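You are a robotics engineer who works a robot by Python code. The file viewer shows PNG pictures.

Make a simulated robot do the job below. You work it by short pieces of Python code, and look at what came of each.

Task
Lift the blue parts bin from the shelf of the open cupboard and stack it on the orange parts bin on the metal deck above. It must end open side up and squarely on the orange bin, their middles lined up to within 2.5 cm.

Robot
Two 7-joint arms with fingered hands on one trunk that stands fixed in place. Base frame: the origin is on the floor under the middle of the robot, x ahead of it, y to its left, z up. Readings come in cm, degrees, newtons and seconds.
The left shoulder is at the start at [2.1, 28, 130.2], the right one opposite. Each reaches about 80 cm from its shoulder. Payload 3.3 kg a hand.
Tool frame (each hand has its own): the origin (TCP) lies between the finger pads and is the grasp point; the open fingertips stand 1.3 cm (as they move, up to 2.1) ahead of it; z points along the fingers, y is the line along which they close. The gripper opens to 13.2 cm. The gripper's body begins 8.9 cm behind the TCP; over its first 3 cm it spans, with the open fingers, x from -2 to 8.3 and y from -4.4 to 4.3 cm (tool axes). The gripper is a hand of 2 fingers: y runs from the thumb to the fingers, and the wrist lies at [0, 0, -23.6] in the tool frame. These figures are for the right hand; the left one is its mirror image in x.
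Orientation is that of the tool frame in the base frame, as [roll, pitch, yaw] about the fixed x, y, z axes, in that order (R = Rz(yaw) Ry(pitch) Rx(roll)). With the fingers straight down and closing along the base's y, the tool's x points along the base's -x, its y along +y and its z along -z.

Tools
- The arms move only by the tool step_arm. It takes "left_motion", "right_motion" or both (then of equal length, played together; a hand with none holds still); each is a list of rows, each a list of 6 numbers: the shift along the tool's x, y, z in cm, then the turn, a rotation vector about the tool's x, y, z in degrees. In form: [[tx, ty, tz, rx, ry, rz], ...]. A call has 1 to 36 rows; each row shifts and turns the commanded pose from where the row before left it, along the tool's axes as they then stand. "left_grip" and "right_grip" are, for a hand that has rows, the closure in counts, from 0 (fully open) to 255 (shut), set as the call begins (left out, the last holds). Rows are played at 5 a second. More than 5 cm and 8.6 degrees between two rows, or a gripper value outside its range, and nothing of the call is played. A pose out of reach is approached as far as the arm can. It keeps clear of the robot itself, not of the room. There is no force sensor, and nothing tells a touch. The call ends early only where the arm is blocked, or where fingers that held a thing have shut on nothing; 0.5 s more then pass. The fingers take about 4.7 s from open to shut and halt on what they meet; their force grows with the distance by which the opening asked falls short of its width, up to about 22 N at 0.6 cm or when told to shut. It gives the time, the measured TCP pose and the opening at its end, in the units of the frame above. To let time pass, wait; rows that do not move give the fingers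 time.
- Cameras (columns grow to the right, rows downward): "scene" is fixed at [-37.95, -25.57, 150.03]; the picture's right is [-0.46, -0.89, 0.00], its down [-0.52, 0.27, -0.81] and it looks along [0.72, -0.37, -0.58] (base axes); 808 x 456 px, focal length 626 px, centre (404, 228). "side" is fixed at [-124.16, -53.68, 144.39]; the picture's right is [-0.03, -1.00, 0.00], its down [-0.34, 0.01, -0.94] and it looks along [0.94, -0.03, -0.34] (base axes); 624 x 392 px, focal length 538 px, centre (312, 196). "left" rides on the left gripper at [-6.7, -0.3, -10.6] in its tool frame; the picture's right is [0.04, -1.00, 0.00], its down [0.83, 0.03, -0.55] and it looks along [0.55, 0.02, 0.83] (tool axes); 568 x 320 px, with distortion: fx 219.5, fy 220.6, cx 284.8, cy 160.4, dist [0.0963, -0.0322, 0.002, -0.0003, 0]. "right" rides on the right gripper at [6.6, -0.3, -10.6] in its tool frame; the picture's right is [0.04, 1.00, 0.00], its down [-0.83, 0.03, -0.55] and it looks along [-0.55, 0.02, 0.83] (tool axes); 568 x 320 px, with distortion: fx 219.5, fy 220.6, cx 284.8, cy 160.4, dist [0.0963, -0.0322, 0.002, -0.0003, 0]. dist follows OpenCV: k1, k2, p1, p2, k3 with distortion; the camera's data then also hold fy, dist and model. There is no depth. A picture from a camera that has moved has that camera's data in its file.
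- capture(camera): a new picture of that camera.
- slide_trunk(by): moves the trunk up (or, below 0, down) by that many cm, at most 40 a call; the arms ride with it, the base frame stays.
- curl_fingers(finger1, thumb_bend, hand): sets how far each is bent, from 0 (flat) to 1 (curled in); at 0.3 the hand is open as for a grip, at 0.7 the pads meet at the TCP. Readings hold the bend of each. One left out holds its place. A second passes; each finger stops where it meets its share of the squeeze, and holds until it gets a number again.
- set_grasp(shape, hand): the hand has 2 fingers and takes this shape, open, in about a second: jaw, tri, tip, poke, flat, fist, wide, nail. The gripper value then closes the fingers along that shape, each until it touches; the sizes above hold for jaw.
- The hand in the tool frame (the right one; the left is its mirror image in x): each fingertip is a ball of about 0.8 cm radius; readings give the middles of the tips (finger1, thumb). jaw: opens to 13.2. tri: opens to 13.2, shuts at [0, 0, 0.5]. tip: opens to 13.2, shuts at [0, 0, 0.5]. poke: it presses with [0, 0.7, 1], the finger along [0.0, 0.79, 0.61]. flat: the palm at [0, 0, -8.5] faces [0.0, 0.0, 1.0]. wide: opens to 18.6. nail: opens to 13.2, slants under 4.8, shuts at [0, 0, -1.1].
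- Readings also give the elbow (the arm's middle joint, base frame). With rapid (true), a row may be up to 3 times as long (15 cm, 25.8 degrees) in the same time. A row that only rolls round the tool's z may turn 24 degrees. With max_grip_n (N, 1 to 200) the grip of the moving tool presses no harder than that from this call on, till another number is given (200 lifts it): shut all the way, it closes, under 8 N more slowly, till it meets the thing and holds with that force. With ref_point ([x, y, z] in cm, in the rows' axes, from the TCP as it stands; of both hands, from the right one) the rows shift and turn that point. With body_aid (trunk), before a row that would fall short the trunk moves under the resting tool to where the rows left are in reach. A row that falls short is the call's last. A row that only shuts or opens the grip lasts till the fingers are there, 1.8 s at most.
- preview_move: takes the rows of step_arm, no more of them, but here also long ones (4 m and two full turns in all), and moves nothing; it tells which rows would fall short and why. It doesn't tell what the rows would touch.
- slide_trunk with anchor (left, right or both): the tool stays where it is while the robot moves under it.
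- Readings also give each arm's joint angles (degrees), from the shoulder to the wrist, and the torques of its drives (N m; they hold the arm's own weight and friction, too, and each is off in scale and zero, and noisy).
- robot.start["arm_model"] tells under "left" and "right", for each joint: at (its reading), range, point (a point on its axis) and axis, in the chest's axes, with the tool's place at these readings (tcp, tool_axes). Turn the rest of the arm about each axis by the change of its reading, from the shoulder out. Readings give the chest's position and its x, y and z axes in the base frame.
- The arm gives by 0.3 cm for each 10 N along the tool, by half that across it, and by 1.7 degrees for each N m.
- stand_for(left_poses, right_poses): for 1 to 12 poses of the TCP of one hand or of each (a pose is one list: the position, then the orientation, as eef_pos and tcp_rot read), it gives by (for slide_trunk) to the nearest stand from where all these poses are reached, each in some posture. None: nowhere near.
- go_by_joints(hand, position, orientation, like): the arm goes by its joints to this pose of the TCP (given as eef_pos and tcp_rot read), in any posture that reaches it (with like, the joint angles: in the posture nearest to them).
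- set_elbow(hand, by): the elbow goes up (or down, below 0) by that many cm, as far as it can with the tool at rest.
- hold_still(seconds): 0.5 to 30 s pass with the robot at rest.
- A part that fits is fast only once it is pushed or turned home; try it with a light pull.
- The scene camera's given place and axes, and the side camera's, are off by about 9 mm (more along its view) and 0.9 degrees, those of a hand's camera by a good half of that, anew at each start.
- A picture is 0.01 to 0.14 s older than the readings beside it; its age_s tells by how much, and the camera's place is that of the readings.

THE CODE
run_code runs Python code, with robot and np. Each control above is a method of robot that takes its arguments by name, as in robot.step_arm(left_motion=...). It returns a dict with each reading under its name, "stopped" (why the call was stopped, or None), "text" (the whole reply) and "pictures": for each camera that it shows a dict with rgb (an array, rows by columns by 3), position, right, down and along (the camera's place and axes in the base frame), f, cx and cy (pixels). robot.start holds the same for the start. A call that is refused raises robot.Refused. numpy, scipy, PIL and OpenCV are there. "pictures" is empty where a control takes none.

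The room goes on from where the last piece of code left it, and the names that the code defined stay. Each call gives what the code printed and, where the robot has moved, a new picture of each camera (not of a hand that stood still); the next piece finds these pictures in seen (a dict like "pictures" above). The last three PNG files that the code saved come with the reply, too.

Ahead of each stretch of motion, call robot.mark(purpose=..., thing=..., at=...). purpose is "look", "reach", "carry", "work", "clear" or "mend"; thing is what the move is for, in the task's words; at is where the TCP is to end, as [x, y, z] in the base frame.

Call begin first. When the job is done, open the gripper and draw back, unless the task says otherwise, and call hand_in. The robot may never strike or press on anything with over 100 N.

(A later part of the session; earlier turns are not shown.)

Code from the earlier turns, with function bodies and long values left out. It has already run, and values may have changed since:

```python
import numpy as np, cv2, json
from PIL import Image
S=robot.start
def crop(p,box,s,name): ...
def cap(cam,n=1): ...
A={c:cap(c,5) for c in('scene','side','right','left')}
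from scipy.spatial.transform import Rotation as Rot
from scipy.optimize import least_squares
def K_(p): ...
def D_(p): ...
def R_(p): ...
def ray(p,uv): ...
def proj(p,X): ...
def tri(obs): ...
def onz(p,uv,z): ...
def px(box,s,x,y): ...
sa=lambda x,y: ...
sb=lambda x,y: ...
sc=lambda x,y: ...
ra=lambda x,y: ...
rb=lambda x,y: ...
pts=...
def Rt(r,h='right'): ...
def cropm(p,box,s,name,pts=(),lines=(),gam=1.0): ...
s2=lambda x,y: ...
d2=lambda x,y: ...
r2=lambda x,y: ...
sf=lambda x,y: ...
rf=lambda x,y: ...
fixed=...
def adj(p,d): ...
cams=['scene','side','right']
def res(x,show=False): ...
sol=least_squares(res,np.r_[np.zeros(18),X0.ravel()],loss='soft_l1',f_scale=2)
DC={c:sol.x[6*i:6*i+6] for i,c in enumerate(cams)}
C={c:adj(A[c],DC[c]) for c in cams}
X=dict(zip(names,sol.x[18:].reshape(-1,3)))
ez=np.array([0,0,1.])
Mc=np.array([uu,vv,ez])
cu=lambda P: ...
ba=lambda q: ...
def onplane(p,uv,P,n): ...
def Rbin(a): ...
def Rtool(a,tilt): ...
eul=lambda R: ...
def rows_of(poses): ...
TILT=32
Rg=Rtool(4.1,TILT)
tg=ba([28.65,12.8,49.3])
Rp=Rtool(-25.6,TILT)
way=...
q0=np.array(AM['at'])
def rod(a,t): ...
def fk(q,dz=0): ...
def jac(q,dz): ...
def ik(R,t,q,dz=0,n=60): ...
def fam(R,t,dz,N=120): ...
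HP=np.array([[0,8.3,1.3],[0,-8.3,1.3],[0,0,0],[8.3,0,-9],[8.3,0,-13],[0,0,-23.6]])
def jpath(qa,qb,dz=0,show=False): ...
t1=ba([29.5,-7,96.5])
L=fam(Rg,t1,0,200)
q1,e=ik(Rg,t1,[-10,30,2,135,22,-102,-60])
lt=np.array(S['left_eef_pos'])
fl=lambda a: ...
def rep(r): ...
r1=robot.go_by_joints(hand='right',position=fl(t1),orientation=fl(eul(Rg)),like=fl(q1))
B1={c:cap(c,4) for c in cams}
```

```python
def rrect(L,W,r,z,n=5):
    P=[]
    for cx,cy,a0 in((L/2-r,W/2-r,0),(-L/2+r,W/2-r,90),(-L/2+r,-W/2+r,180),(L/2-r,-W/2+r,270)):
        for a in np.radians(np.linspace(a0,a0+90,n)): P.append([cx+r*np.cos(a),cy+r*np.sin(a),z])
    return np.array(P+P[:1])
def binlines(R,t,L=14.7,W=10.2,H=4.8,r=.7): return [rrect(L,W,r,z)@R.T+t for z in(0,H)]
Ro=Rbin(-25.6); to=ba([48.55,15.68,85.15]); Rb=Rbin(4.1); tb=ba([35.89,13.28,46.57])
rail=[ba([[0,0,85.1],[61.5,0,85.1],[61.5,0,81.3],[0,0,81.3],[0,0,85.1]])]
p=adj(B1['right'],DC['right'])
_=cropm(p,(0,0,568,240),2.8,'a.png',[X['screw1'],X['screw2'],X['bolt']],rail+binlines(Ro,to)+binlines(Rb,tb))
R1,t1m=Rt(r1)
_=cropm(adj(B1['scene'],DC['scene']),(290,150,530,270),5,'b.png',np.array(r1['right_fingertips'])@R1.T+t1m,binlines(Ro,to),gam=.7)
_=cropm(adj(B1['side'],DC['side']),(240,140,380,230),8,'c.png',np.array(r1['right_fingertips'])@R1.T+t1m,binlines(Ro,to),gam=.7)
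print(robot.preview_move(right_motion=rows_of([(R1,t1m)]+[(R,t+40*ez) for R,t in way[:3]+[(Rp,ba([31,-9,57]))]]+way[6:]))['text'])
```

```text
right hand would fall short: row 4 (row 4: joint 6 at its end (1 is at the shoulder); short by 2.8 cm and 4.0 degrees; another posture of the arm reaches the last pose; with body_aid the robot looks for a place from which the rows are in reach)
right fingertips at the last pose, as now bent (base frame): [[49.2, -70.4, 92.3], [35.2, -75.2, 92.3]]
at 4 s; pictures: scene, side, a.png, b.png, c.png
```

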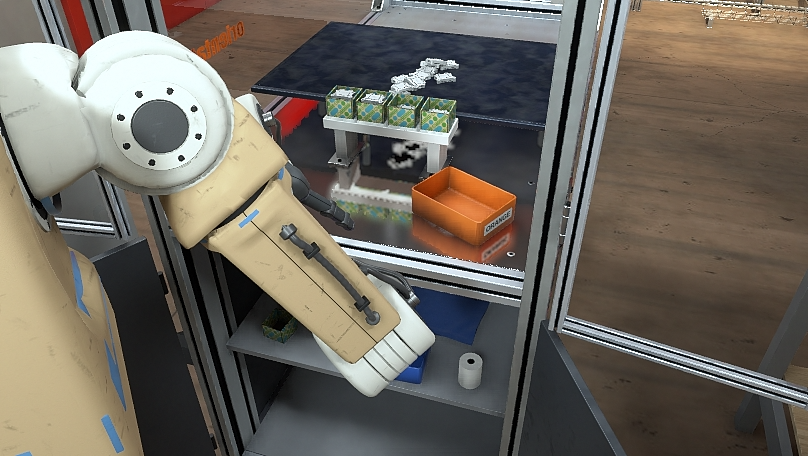

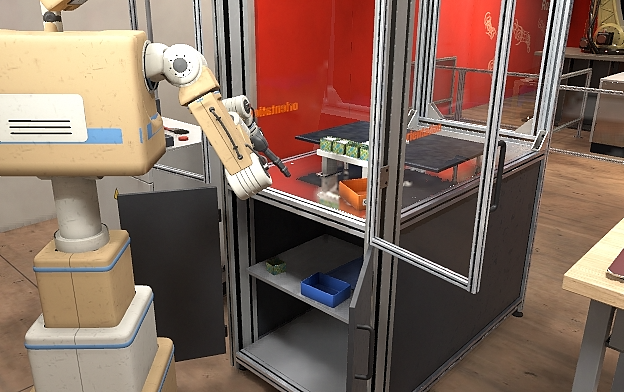

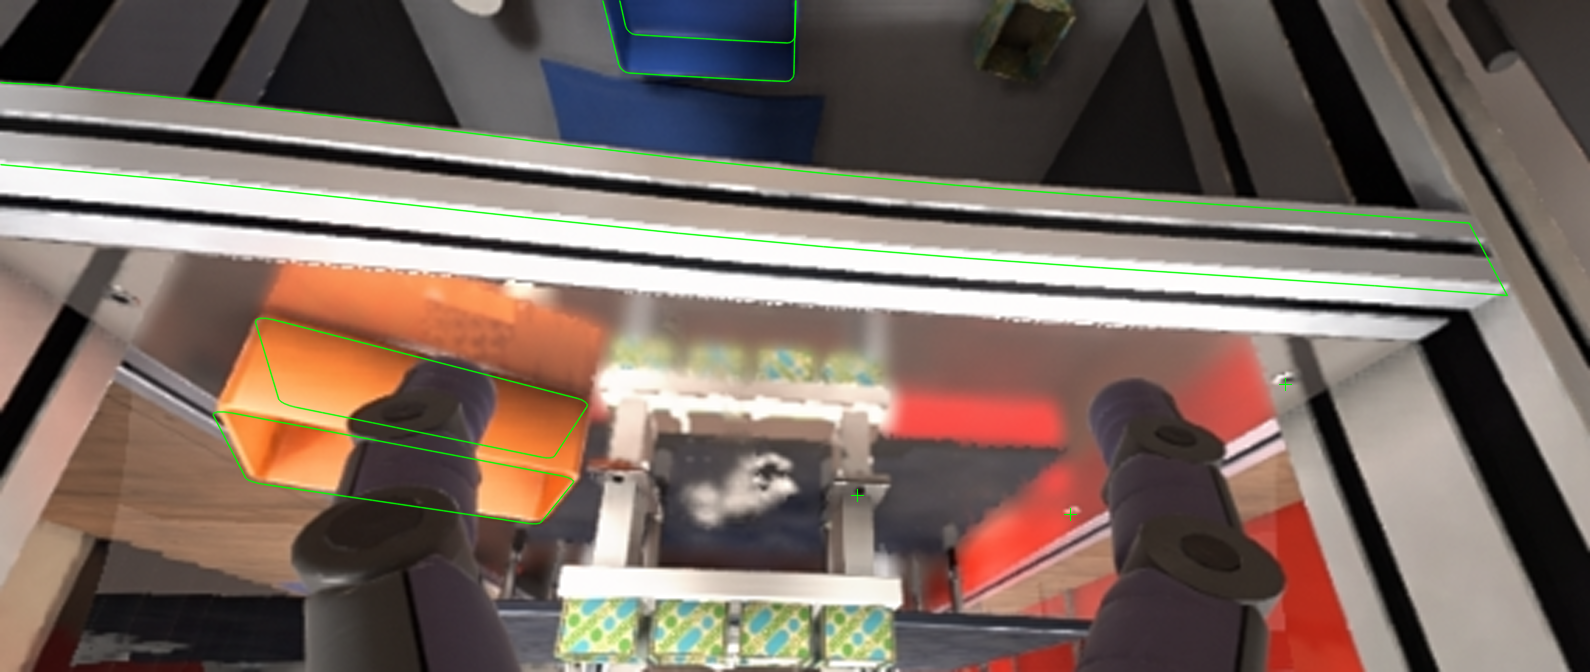

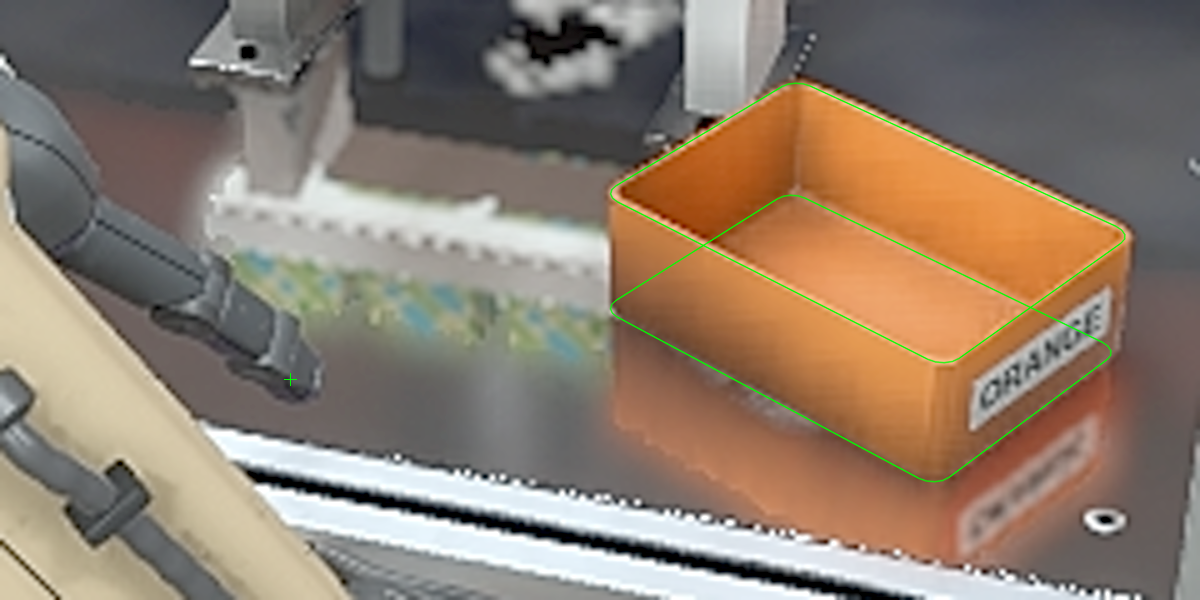

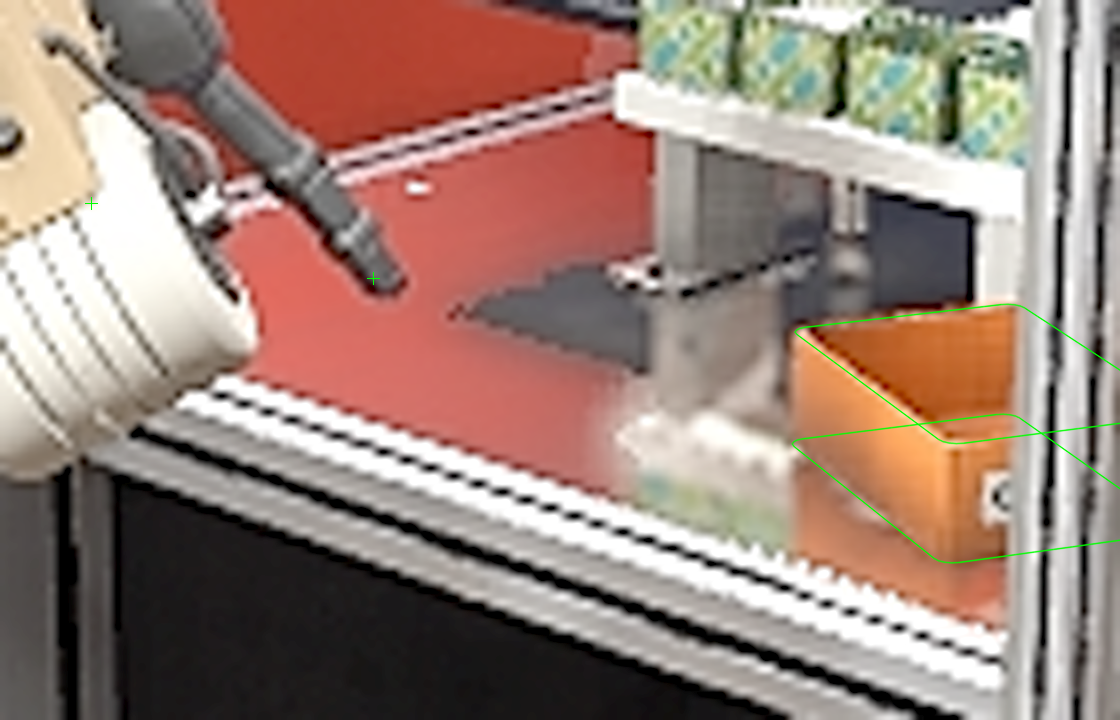

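```python
robot.mark(purpose='reach',thing='blue parts bin',at=fl(t1m-40*ez))
r2_=robot.slide_trunk(by=-40); R2,t2=rep(r2_)
B2={c:cap(c,4) for c in cams}
_=cropm(adj(B2['right'],DC['right']),(0,0,568,240),2.8,'a.png',[X['shelfL']],binlines(Rb,tb))
```

```text
t 9.4 stopped None 
tcp [ 32.84 -45.14  56.65] cup [29.36 -7.1  56.65] [179.9, 31.9, 138.8] gap 13.2 [[-0.02, 7.43, 0.48], [0.0, -7.41, 0.48]] 
q [-8.1, 22.2, 10.9, 143.5, 15.8, -101.9, -61.4] elbow [ 48.77 -34.19  63.67] chest [4.64, -0.08, 90.17] 
tau [0.91, 6.07, 2.81, 3.25, 0.15, 0.48, 0.13]
at 9 s; pictures: scene, right, left, side, a.png
```

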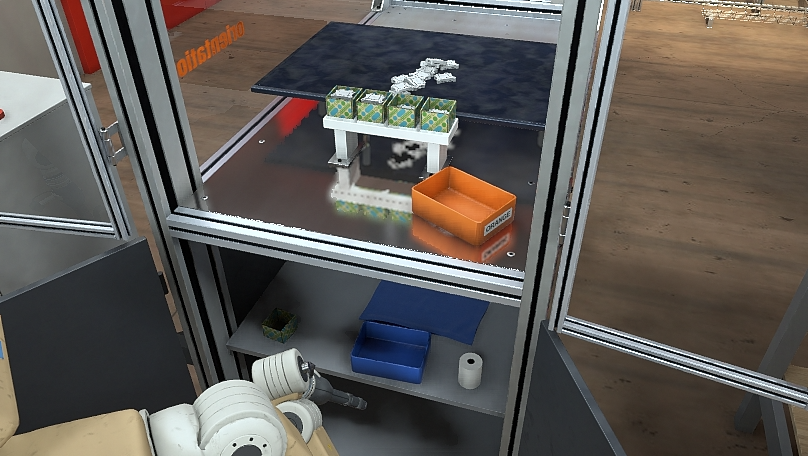

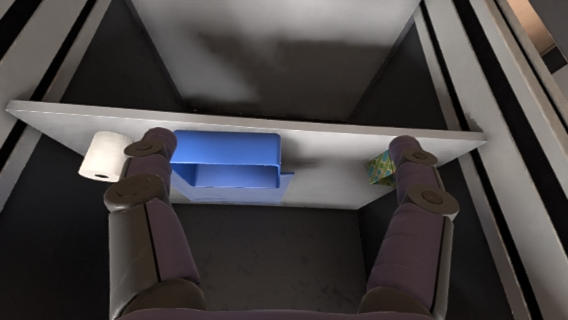

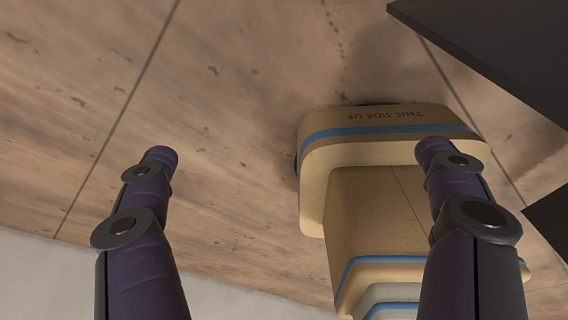

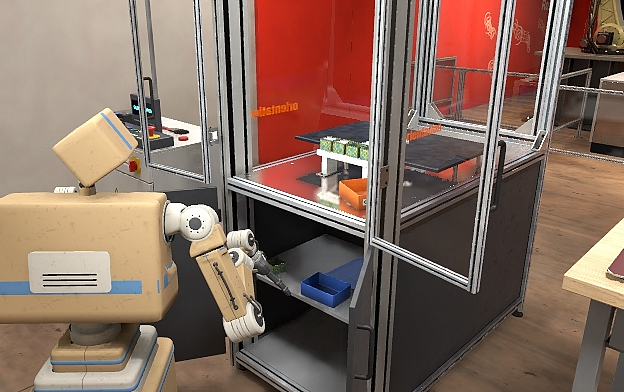

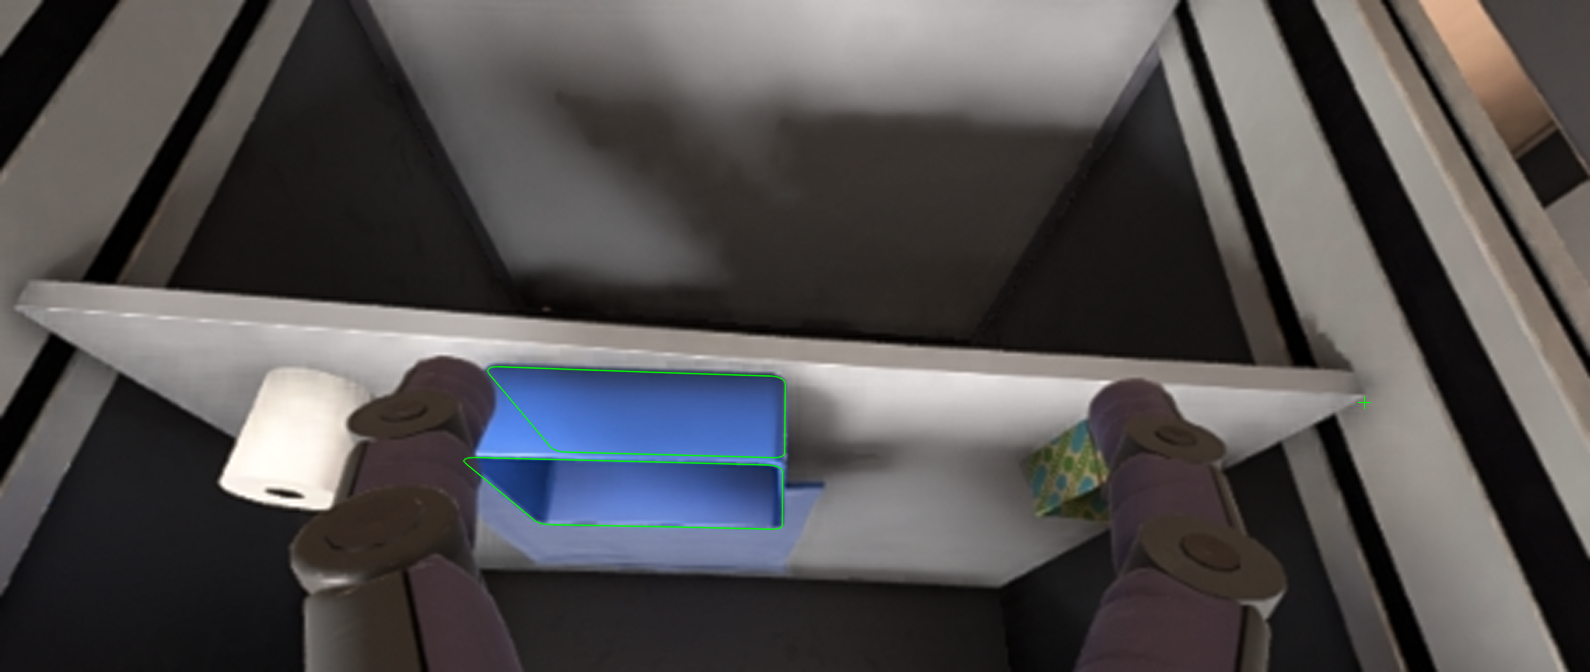

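```python
from scipy.ndimage import map_coordinates, gaussian_filter
RC=.7; WT=.25
def outline(dim,s,inset=0):
    # s=(side index 0..3, fraction -1..1) on straight walls; or ('c',corner,angle)
    L,W=dim[0],dim[1]
    if s[0]=='c':
        a=s[2]; n=np.array([np.cos(a),np.sin(a),0]); sx,sy=s[1]
        return np.array([sx*(L/2-RC),sy*(W/2-RC),0])+(RC-inset)*n,n,np.array([-n[1],n[0],0])
    k,f=s; n=np.array([[0,-1,0],[1,0,0],[0,1,0],[-1,0,0]][k],float); tn=np.array([-n[1],n[0],0])
    return n*((W/2 if k%2==0 else L/2)-inset)+tn*f*((L/2 if k%2==0 else W/2)-RC),n,tn
def mpt(dim,m):
    s,h,inset=m; P,n,tn=outline(dim,s,inset); return P+[0,0,h*dim[2]]
def measure(p,R,t,dim,rng_=3,mask=None,skip=(),thr=6):
    im=p['rgb'].astype(float); cpos=R.T@(p['position']-t); out=[]; cand=[]
    for k in range(4):
        for f in np.linspace(-.92,.92,14 if k%2==0 else 9):
            P,n,tn=outline(dim,(k,f)); d=cpos-P; face=d@n/np.linalg.norm(d)
            if face>.06:
                cand.append((((k,f),0,0),tn,'e',('b',k))); cand.append((((k,f),1,WT/2),tn,'r',('r',k)))
            elif face<.0: cand.append((((k,f),1,0),tn,'e',('t',k)))
    for sx in(-1,1):
        for sy in(-1,1):
            c=np.array([sx*(dim[0]/2-RC),sy*(dim[1]/2-RC)]); d=cpos[:2]-c; a0=np.arctan2(d[1],d[0]); da=np.arccos(min(1,RC/np.linalg.norm(d)))
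            for a in(a0+da,a0-da):
                if np.cos(a)*sx>0 and np.sin(a)*sy>0:
                    for h in np.linspace(.15,.85,6): cand.append(((('c',(sx,sy),a),h,0),ez,'e',('v',sx,sy)))
    ss=np.arange(-rng_-1.5,rng_+1.51,.1)
    for m,tn,ty,tag in cand:
        if tag in skip: continue
        P=mpt(dim,m); Pw=R@P+t
        if (Pw-p['position'])@p['along']/np.linalg.norm(Pw-p['position'])<.52: continue
        u=proj(p,Pw)[0]; d=proj(p,R@(P+.1*tn)+t)[0]-u; d/=np.linalg.norm(d); nn=np.array([-d[1],d[0]])
        if not(5<u[0]<im.shape[1]-6 and 5<u[1]<im.shape[0]-6): continue
        if mask is not None and mask[int(round(u[1])),int(round(u[0]))]: continue
        G=u+ss[:,None,None]*nn+np.arange(-2,2.1,1)[None,:,None]*d
        x0,y0=int(max(0,u[0]-20)),int(max(0,u[1]-20)); sub=im[y0:y0+41,x0:x0+41]
        pr=np.stack([map_coordinates(sub[...,c],[G[...,1]-y0,G[...,0]-x0],order=3,mode='nearest').mean(1) for c in range(3)],1)
        lum=pr@[.3,.59,.11]
        if ty=='e': g=np.linalg.norm(np.roll(pr,-7,0)-np.roll(pr,7,0),axis=1)
        else: g=lum-np.maximum(np.roll(lum,14),np.roll(lum,-14))*.5-np.minimum(np.roll(lum,14),np.roll(lum,-14))*.5
        g[:15]=0;g[-15:]=0; i=g.argmax()
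        if g[i]>thr and 15<i<len(ss)-16: out.append((m,u+ss[i]*nn,nn,tag))
    return out
def eres(p,R,t,dim,M):
    if not M: return np.zeros(0)
    P=np.array([mpt(dim,m[0]) for m in M])@R.T+t
    return ((proj(p,P)-np.array([m[1] for m in M]))*np.array([m[2] for m in M])).sum(1)
def pmask(shape,polys,dil=0):
    m=np.zeros(shape[:2],np.uint8)
    for q in polys: cv2.fillPoly(m,[np.array(q,np.int32)],1)
    return cv2.dilate(m,np.ones((2*dil+1,)*2,np.uint8))>0
fm=pmask((320,568),[[(141,138),(150,127),(168,127),(178,140),(171,170),(172,205),(205,320),(105,320),(103,190),(123,170),(123,146)]],4)
sm=pmask((392,624),[[(364,0),(420,0),(420,392),(345,392),(345,305),(364,250)]],1)
views=[('scene',A['scene'],None,'ob'),('scene',B2['scene'],None,'ob'),('side',B2['side'],sm,'ob'),('right',A['right'],fm,'o'),('right',B1['right'],fm,'ob'),('right',B2['right'],fm,'b')]
r28=lambda x,y:px((0,0),2.8,x,y)
extra=[('screw1',B1['right'],r28(1283,378)),('screw2',B1['right'],r28(1072,511)),('bolt',B1['right'],r28(860,492)),('railL',B1['right'],r28(1504,291)),('shelfL',B2['right'],r28(1366,397))]
keep=['shelfL','screw1','screw2','bolt','foot','railL','plateL','doorTH','doorTF','doorBH']
tips1=np.array(r1['right_fingertips'])@R1.T+t1m
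fixed2=fixed+[('scene',tips1[1],px((290,150),5,295,377),1.),('side',tips1[1],px((240,140),8,380,275),.7)]
hands=[A['right'],B1['right'],B2['right']]
def unpack(x):
    D={c:x[6*i:6*i+6] for i,c in enumerate(cams)}
    return D,(Rbin(x[21]),ba(x[18:21]),x[26:29]),(Rbin(x[25]),ba(x[22:25]),x[29:32]),dict(zip(keep,x[32:62].reshape(-1,3))),x[62:].reshape(-1,6)
def camof(c,p,D,Hn):
    if c!='right': return adj(p,D[c])
    i=[k for k,h in enumerate(hands) if h is p][0]; return adj(p,D[c]+Hn[i])
def res2(x,show=False):
    D,bo,bb,Xk,Hn=unpack(x); r=[]
    for c in cams: r+=list(D[c]/((.55 if c=='right' else 1)*np.array([.7,.7,1.2,.8,.8,.8])))
    r+=list((Hn/[.06,.06,.06,.12,.12,.12]).ravel())
    Cc={c:camof(c,A[c],D,Hn) for c in cams}
    for k in keep: r+=list(np.ravel([proj(Cc[c],Xk[k])[0]-uv for c,uv in pts[k].items()])/.5)
    for k,p,uv in extra: r+=list((proj(camof('right',p,D,Hn),Xk[k])[0]-uv)/.5)
    for c,Xf,uv,sg in fixed2:
        e=proj(Cc[c],Xf)[0]-uv; r+=list(e/sg)
        if show: print(c,e)
    r+=[(Xk['screw1'][2]-Xk['screw2'][2])/.05,(Xk['screw1'][2]-bo[1][2])/.15,(Xk['shelfL'][2]-bb[1][2])/.1,(Xk['doorTH'][2]-Xk['doorTF'][2])/.1]+list((Xk['doorTH']-Xk['doorBH'])[:2]/.3)
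    for (c,p,w,M) in MM:
        e=eres(camof(c,p,D,Hn),*(bo if w=='o' else bb),M); r+=list(e/.8)
        if show: print(c,w,len(e),np.median(np.abs(e)).round(2),np.abs(e).max().round(1))
    return np.array(r)
x=np.r_[sol.x[:18],cu(to),-25.6,cu(tb),4.1,[14.8,10.3,4.8]*2,np.ravel([X[k] for k in keep]),np.zeros(18)]
for it in range(2):
    D,bo,bb,Xk,Hn=unpack(x)
    MM=[(c,p,w,measure(camof(c,p,D,Hn),*(bo if w=='o' else bb),rng_=2.5-it*.7,mask=mk)) for c,p,mk,ws in views for w in ws]
    x=least_squares(res2,x,loss='soft_l1',f_scale=1,max_nfev=12).x
res2(x,True); print(x[:18].reshape(3,6),x[18:22],x[22:26],x[26:32],x[62:].reshape(-1,6),sep='\n')
D,bo,bb,Xk,Hn=unpack(x); xB=x.copy()
```

```text
scene [-0.28 -0.22]
scene [ 0.83 -0.64]
side [-0.11  0.21]
side [-0.16  0.1 ]
right [ 0.95 -4.77]
right [-1.86 -4.71]
scene [-0.51  0.15]
side [-0.82  0.35]
scene o 80 0.1 0.9
scene b 77 0.12 1.2
scene o 80 0.12 0.8
scene b 78 0.12 1.6
side o 42 0.13 1.3
side b 73 0.11 0.7
right o 63 0.1 0.8
right o 50 0.16 0.9
right b 23 0.34 1.4
right b 52 0.23 1.8
[[ 0.22  1.3   0.71 -1.37 -0.04  0.61]
 [ 0.23 -0.02 -0.11  0.03 -0.12 -0.3 ]
 [ 0.18  0.48 -0.81 -0.26 -0.38  0.38]]
[ 48.52  15.78  85.13 -25.9 ]
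[35.73 13.13 46.74  3.92]
[14.92 10.45  4.7  14.66 10.45  4.65]
[[ 0.   -0.01  0.03 -0.03 -0.01  0.  ]
 [-0.03  0.04 -0.08  0.03 -0.1  -0.03]
 [ 0.03 -0.01  0.01 -0.02  0.09  0.05]]
at 9 s; pictures: none, as the robot has not moved
```

```python
from math import comb
def curve(Ra,Rb_,ctrl,n,rot=(0,1),ease=True):
    ctrl=np.array(ctrl,float); k=len(ctrl)-1; s=np.linspace(0,1,400)
    Q=sum(comb(k,i)*(s**i*(1-s)**(k-i))[:,None]*ctrl[i] for i in range(k+1))
    a=np.r_[0,np.cumsum(np.linalg.norm(np.diff(Q,axis=0),axis=1))]; a/=a[-1]
    w=np.linspace(0,1,n+1); w=(.2*w+.8*(3*w**2-2*w**3)) if ease else w
    T=np.c_[[np.interp(w,a,Q[:,j]) for j in range(3)]].T
    wr=np.clip((w-rot[0])/(rot[1]-rot[0]),0,1)
    rv=Rot.from_matrix(Ra.T@Rb_).as_rotvec()
    return [(Ra@Rot.from_rotvec(rv*f).as_matrix(),t) for f,t in zip(wr,T)]
Rg=Rtool(3.95,TILT); tg=ba([28.53,12.55,49.45])
path=curve(R2,Rg,[t2,ba([29,3,57.2]),tg-9*Rg[:,2],tg],18)
print(np.array([cu(t) for R,t in path])[8:])
rows=rows_of(path); pv=robot.preview_move(right_motion=rows); print(pv['text'])
if 'row ' not in str(pv.get('right hand would fall short','')):
    robot.mark(purpose='reach',thing='blue parts bin',at=fl(tg))
    r3=robot.step_arm(right_motion=rows,right_grip=178); R3,t3=rep(r3)
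    B3={c:cap(c,4) for c in cams}
    _=cropm(adj(B3['right'],D['right']),(0,0,568,320),2.5,'a.png',[t3],binlines(bb[0],bb[1],*bb[2]))
    _=cropm(adj(B3['scene'],D['scene']),(280,280,460,410),6,'b.png',gam=.6)
```

```text
[[29.02  2.36 56.62]
 [28.96  4.07 56.3 ]
 [28.89  5.72 55.77]
 [28.83  7.25 55.03]
 [28.76  8.6  54.12]
 [28.7   9.73 53.11]
 [28.65 10.65 52.1 ]
 [28.61 11.38 51.17]
 [28.57 11.94 50.38]
 [28.54 12.33 49.8 ]
 [28.53 12.55 49.45]]
every row is in reach
right fingertips at the last pose, as now bent (base frame): [[52.4, -53.3, 48.9], [42.6, -64.4, 48.9]]
t 13.5 stopped None 
tcp [ 47.2  -58.66  49.23] cup [28.7  12.61 49.23] [179.8, 31.8, 138.8] gap 3.94 [[0.0, 2.8, 0.48], [0.05, -2.78, 0.49]] 
q [27.8, 11.2, 30.1, 90.3, 16.6, -77.5, -97.6] elbow [ 34.19 -25.99  63.41] chest [4.67, -0.08, 90.1] 
tau [5.91, 7.01, -0.05, 4.44, 0.04, 0.57, 0.14]
at 13 s; pictures: scene, right, side, a.png, b.png
```

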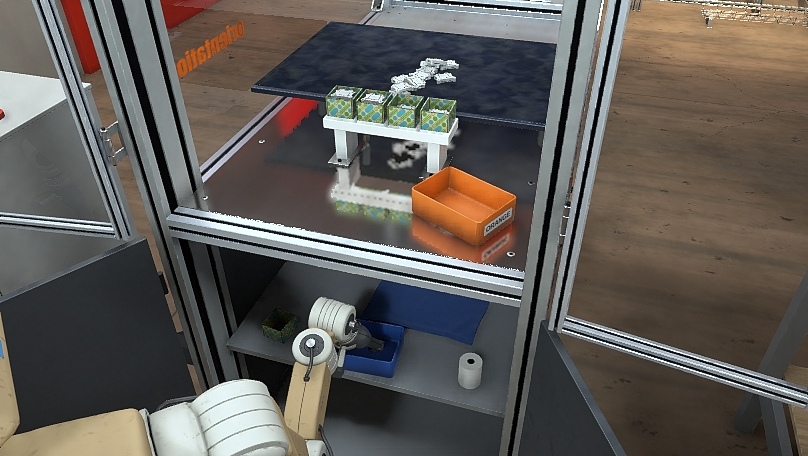

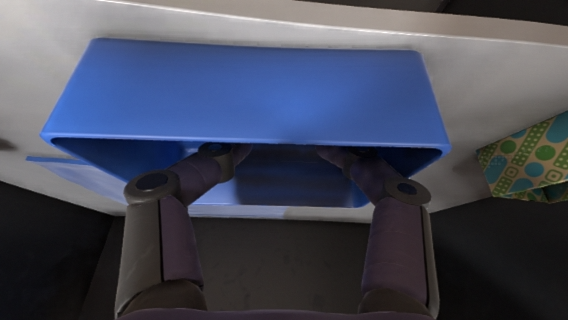

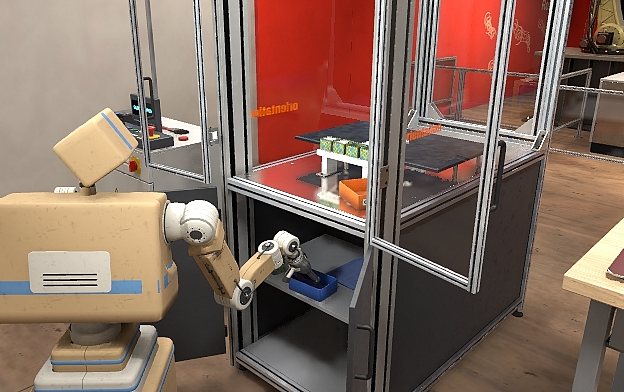

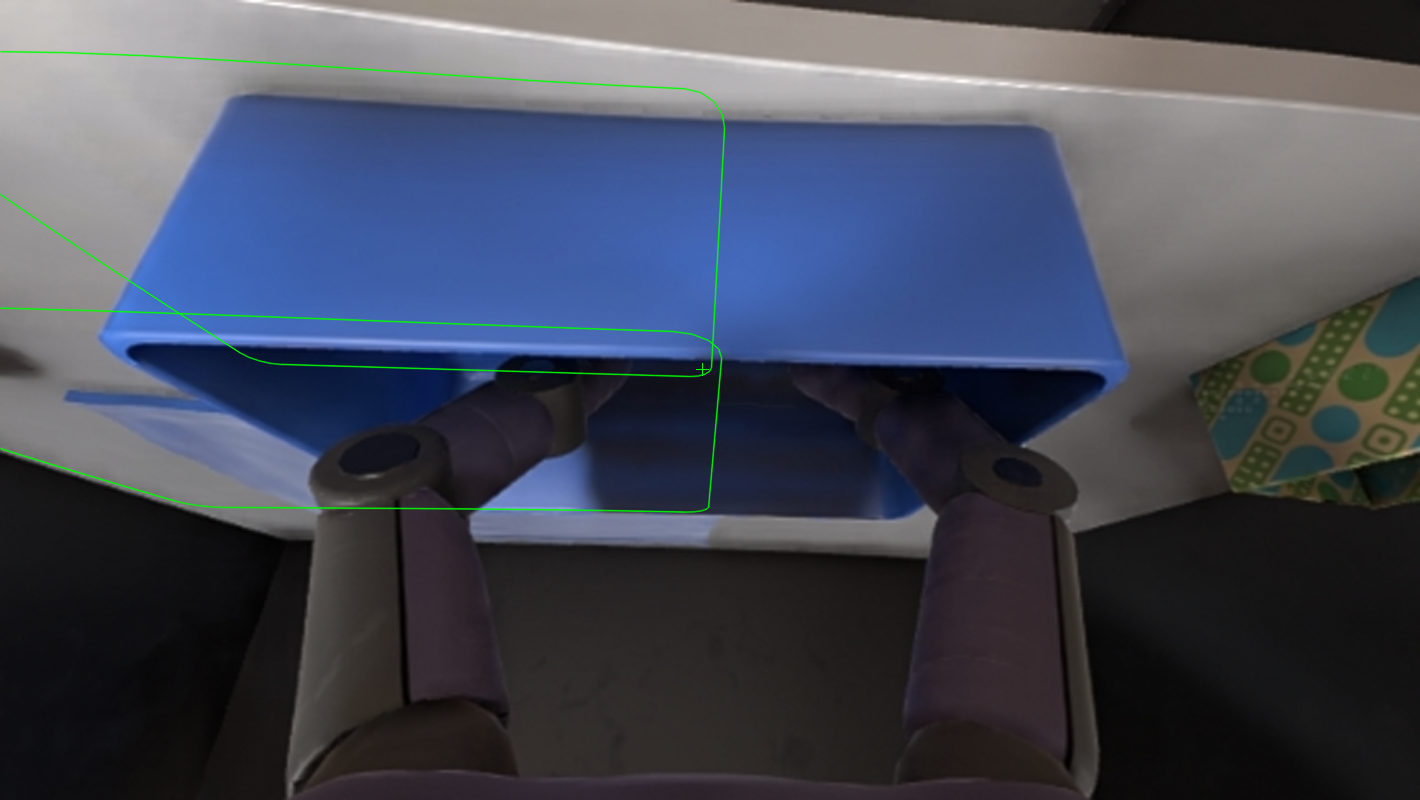

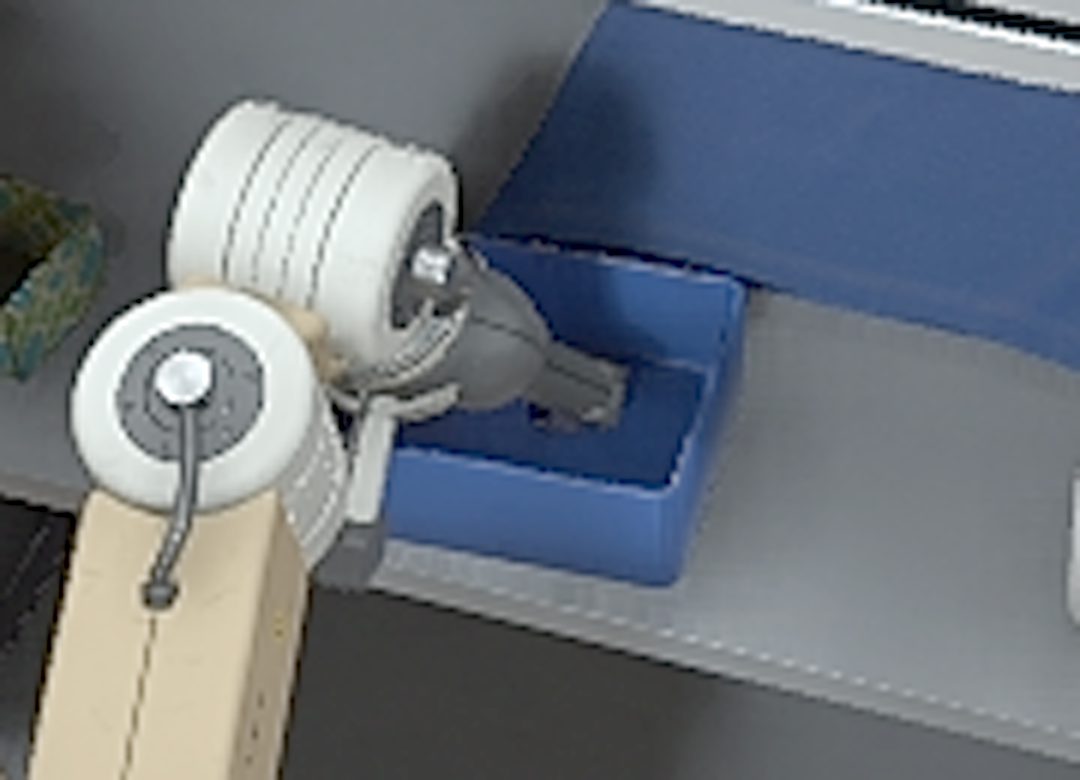

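```python
def fitbin(obs,R,t,dim,free=(0,1,5),dims=False,rngs=(8,4,2.5,2),show=True,prior=None):
    dim=np.array(dim,float); free=list(free)
    for rg in rngs:
        Ms=[measure(p,R,t,dim,rng_=min(rg,mx),mask=mk) for p,mk,mx in obs]
        def ap(y):
            d=np.zeros(6); d[free]=y[:len(free)]
            return R@Rot.from_rotvec(np.radians(d[3:])).as_matrix(),t+R@d[:3],dim+(y[len(free):] if dims else 0)
        f=lambda y:np.r_[np.concatenate([eres(o[0],*ap(y),M) for o,M in zip(obs,Ms)]),y*.05]
        y=least_squares(f,np.zeros(len(free)+3*dims),loss='soft_l1',f_scale=.4).x; R,t,dim=ap(y)
    if show:
        for o,M in zip(obs,Ms):
            e=eres(o[0],R,t,dim,M); tags=sorted({m[3] for m in M},key=str)
            print('  ',{tg_:(sum(m[3]==tg_ for m in M),round(float(np.median([a for a,m in zip(e,M) if m[3]==tg_])),2)) for tg_ in tags})
        print('bin',cu(t),Rot.from_matrix(Mc@R).as_euler('xyz',degrees=True),dim)
    return R,t,dim
p3=adj(B3['right'],D['right']); s3=adj(B3['scene'],D['scene']); d3=adj(B3['side'],D['side'])
a_,b_=cu(onz(p3,rf(1125,362),51.35)),cu(onz(p3,rf(102,335),51.35)); print(a_,b_)
fm3=pmask((320,568),[[(120,180),(195,145),(255,146),(200,210),(205,320),(110,320)],[(312,148),(380,149),(433,190),(440,320),(358,320),(372,205)]],2)
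m3=pmask((456,808),[[(290,295),(357,300),(385,338),(385,352),(346,356),(346,380),(290,400)]],2)
md3=sm|pmask((392,624),[[(270,235),(300,235),(325,285),(300,283),(285,283)]],2)
Rb3,tb3,_=fitbin([(p3,fm3,9),(s3,m3,3),(d3,md3,2)],Rbin(3),ba([29.6,13.6,46.7]),[14.75,10.45,4.7],free=(0,1,2,5))
Rb3,tb3,dim3=fitbin([(p3,fm3,9),(s3,m3,3),(d3,md3,2)],Rb3,tb3,[14.75,10.45,4.7],free=(0,1,2,5),dims=True,rngs=(4,3))
for nm,uv,xx in(('j2',rf(380,452),1.34),('j2',rf(1018,472),1.34),('j3',rf(538,371),1.11),('j3',rf(906,378),1.11)):
    print(nm,R3.T@(onplane(p3,uv,t3+xx*R3[:,0],R3[:,0])-t3))
_=cropm(p3,(0,0,568,240),2.8,'a.png',np.array(r3['right_fingertips'])@R3.T+t3,binlines(Rb3,tb3,*dim3),gam=.6)
a=cropm(adj(B2['scene'],D['scene']),(220,150,540,410),2.5,None,gam=.7); b=cropm(s3,(220,150,540,410),2.5,None,[],binlines(Rb3,tb3,*dim3),gam=.7)
Image.fromarray(np.hstack([a,b])).save('b.png')
_=cropm(d3,(240,215,360,315),10,'c.png',[],binlines(Rb3,tb3,*dim3),gam=.7)
```

```text
[23.04  7.61 51.35] [37.09  8.67 51.35]
   {('b', 0): (11, 0.88), ('r', 0): (13, 0.09), ('t', 1): (4, -0.43), ('t', 2): (12, 0.28), ('t', 3): (3, -0.03), ('v', -1, -1): (6, 0.12), ('v', 1, -1): (6, -0.18)}
   {('b', 0): (9, -0.94), ('b', 1): (9, 0.94), ('r', 0): (5, -1.31), ('r', 1): (9, -0.63), ('t', 2): (6, 0.84), ('v', 1, 1): (6, 0.0)}
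   {('b', 0): (14, -0.33), ('b', 1): (9, -0.1), ('r', 0): (3, -0.45), ('r', 1): (6, 0.51), ('t', 2): (7, 0.05), ('v', -1, -1): (1, 0.49), ('v', 1, 1): (6, 0.38)}
bin [29.67 13.28 46.63] [0.   0.   3.39] [14.75 10.45  4.7 ]
   {('b', 0): (14, 0.04), ('r', 0): (14, 0.17), ('t', 1): (4, 0.39), ('t', 2): (12, -0.27), ('t', 3): (3, -0.07), ('v', -1, -1): (6, 0.03), ('v', 1, -1): (6, -0.03)}
   {('b', 0): (9, -1.31), ('b', 1): (9, 0.74), ('r', 0): (5, -1.46), ('r', 1): (9, -0.58), ('t', 2): (6, 0.36), ('v', 1, 1): (6, -0.3)}
   {('b', 0): (14, -0.5), ('b', 1): (9, -0.27), ('r', 0): (3, -0.54), ('r', 1): (6, 0.45), ('t', 2): (7, -0.21), ('v', -1, -1): (1, 0.41), ('v', 1, 1): (6, 0.13)}
bin [29.7  13.17 46.74] [0.   0.   4.03] [14.73 10.28  4.61]
j2 [ 1.34 -4.58 -4.9 ]
j2 [ 1.34  4.69 -4.96]
j3 [ 1.11 -3.12 -2.14]
j3 [ 1.11  4.   -1.99]
at 13 s; pictures: a.png, b.png, c.png
```

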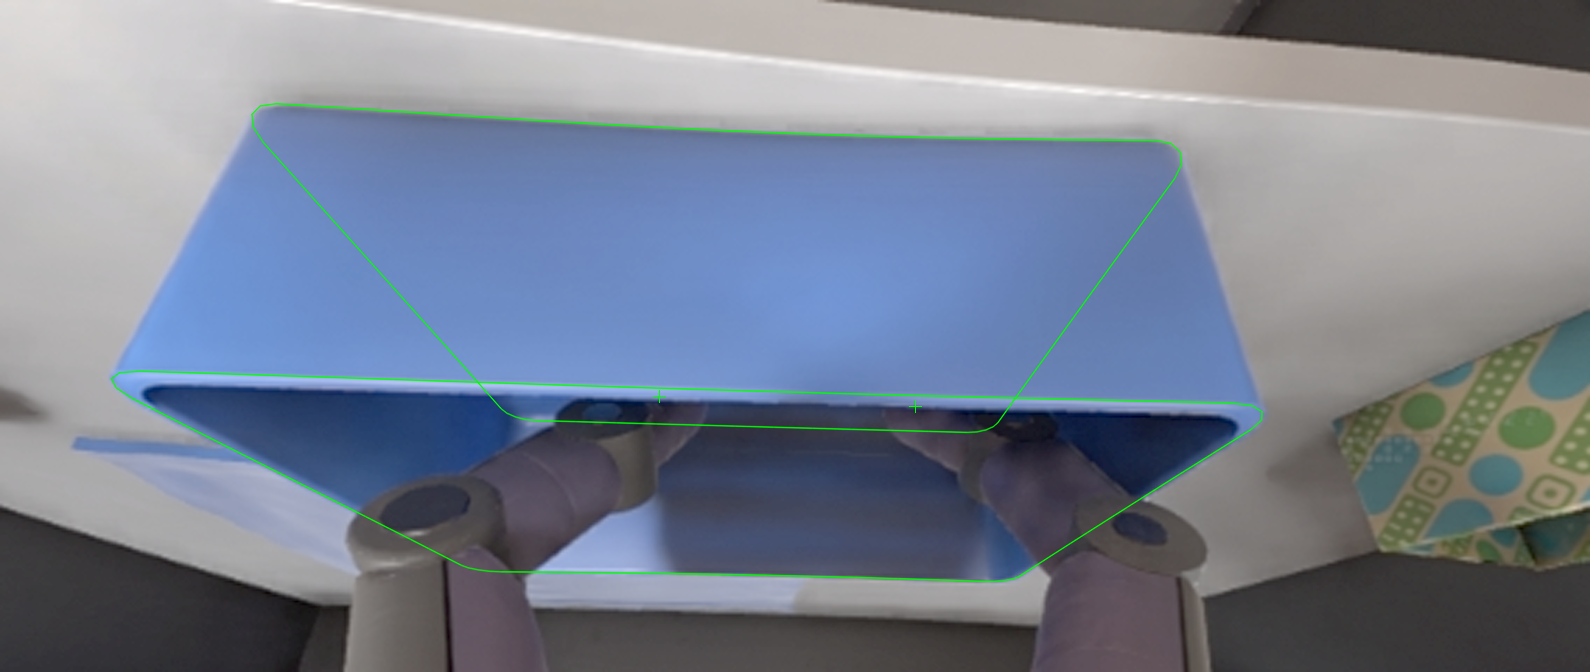

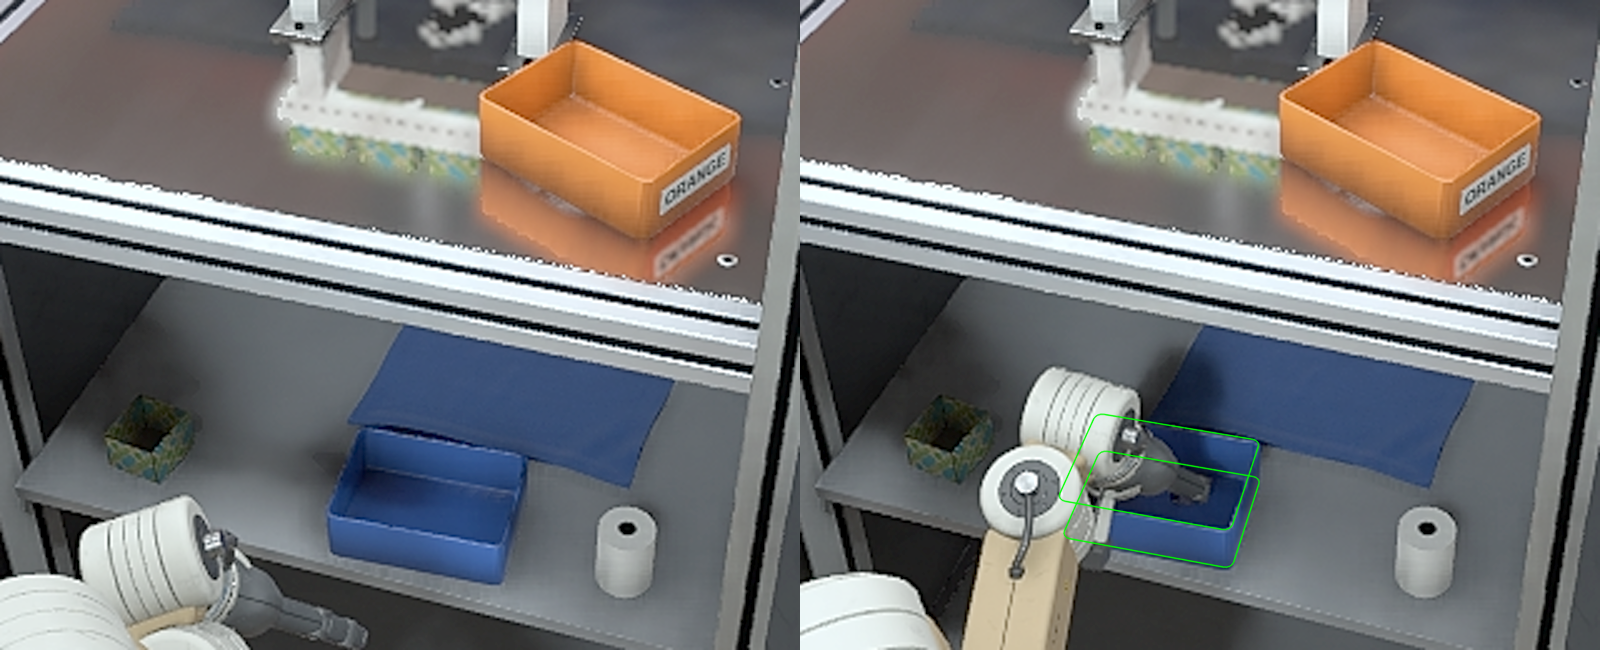

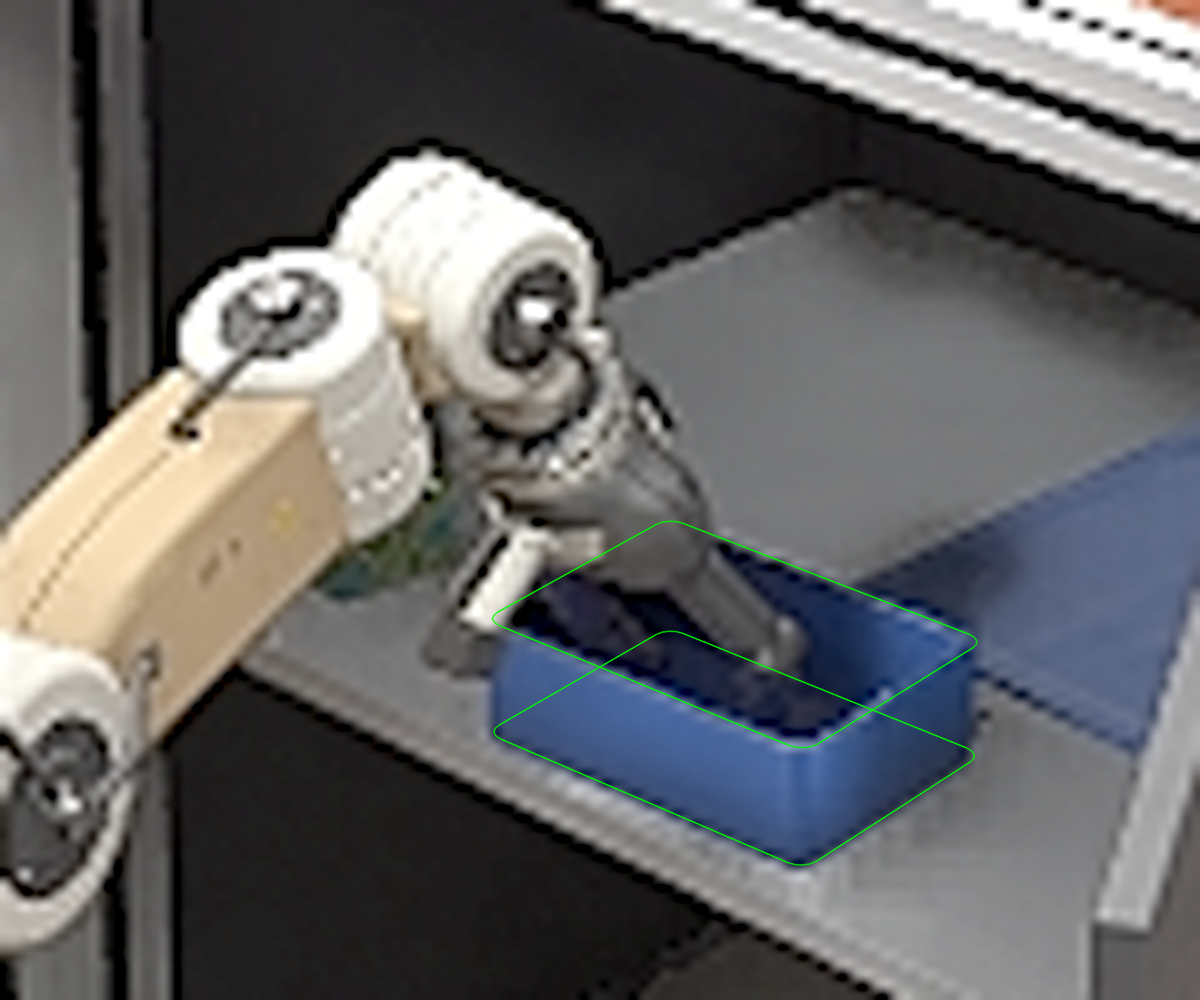

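```python
Rg=Rtool(3.9,TILT); tg=ba([29.7,13.03,49.8])
rows=rows_of(curve(R3,Rg,[t3,tg],9))+[[0.]*6]*3
robot.mark(purpose='mend',thing='blue parts bin',at=fl(tg))
r4=robot.step_arm(right_motion=rows,right_grip=32); R4,t4=rep(r4); print(r4['right_bend'],r3['right_bend'],'asked',13.2*(1-32/255))
B4={c:cap(c,4) for c in cams}; p4=adj(B4['right'],D['right'])
_=cropm(p4,(0,0,568,240),2.8,'a.png',np.array(r4['right_fingertips'])@R4.T+t4,binlines(Rb3,tb3,*dim3),gam=.6)
_=cropm(adj(B4['scene'],D['scene']),(300,290,420,390),9,'b.png',gam=.6)
```

```text
t 21.2 stopped None 
tcp [ 46.8  -59.6   49.87] cup [29.65 12.99 49.87] [-179.7, 32.4, 139.1] gap 11.47 [[-0.06, 6.1, 0.75], [0.02, -5.97, 0.5]] 
q [27.9, 11.7, 31.7, 90.7, 15.5, -77.8, -98.3] elbow [ 34.47 -25.62  63.44] chest [4.67, -0.09, 90.1] 
tau [6.48, 8.08, 0.16, 4.41, -0.06, 0.7, 0.11]
[0.37, 0.36] [0.58, 0.58] asked 11.543529411764705
at 21 s; pictures: scene, right, side, a.png, b.png
```

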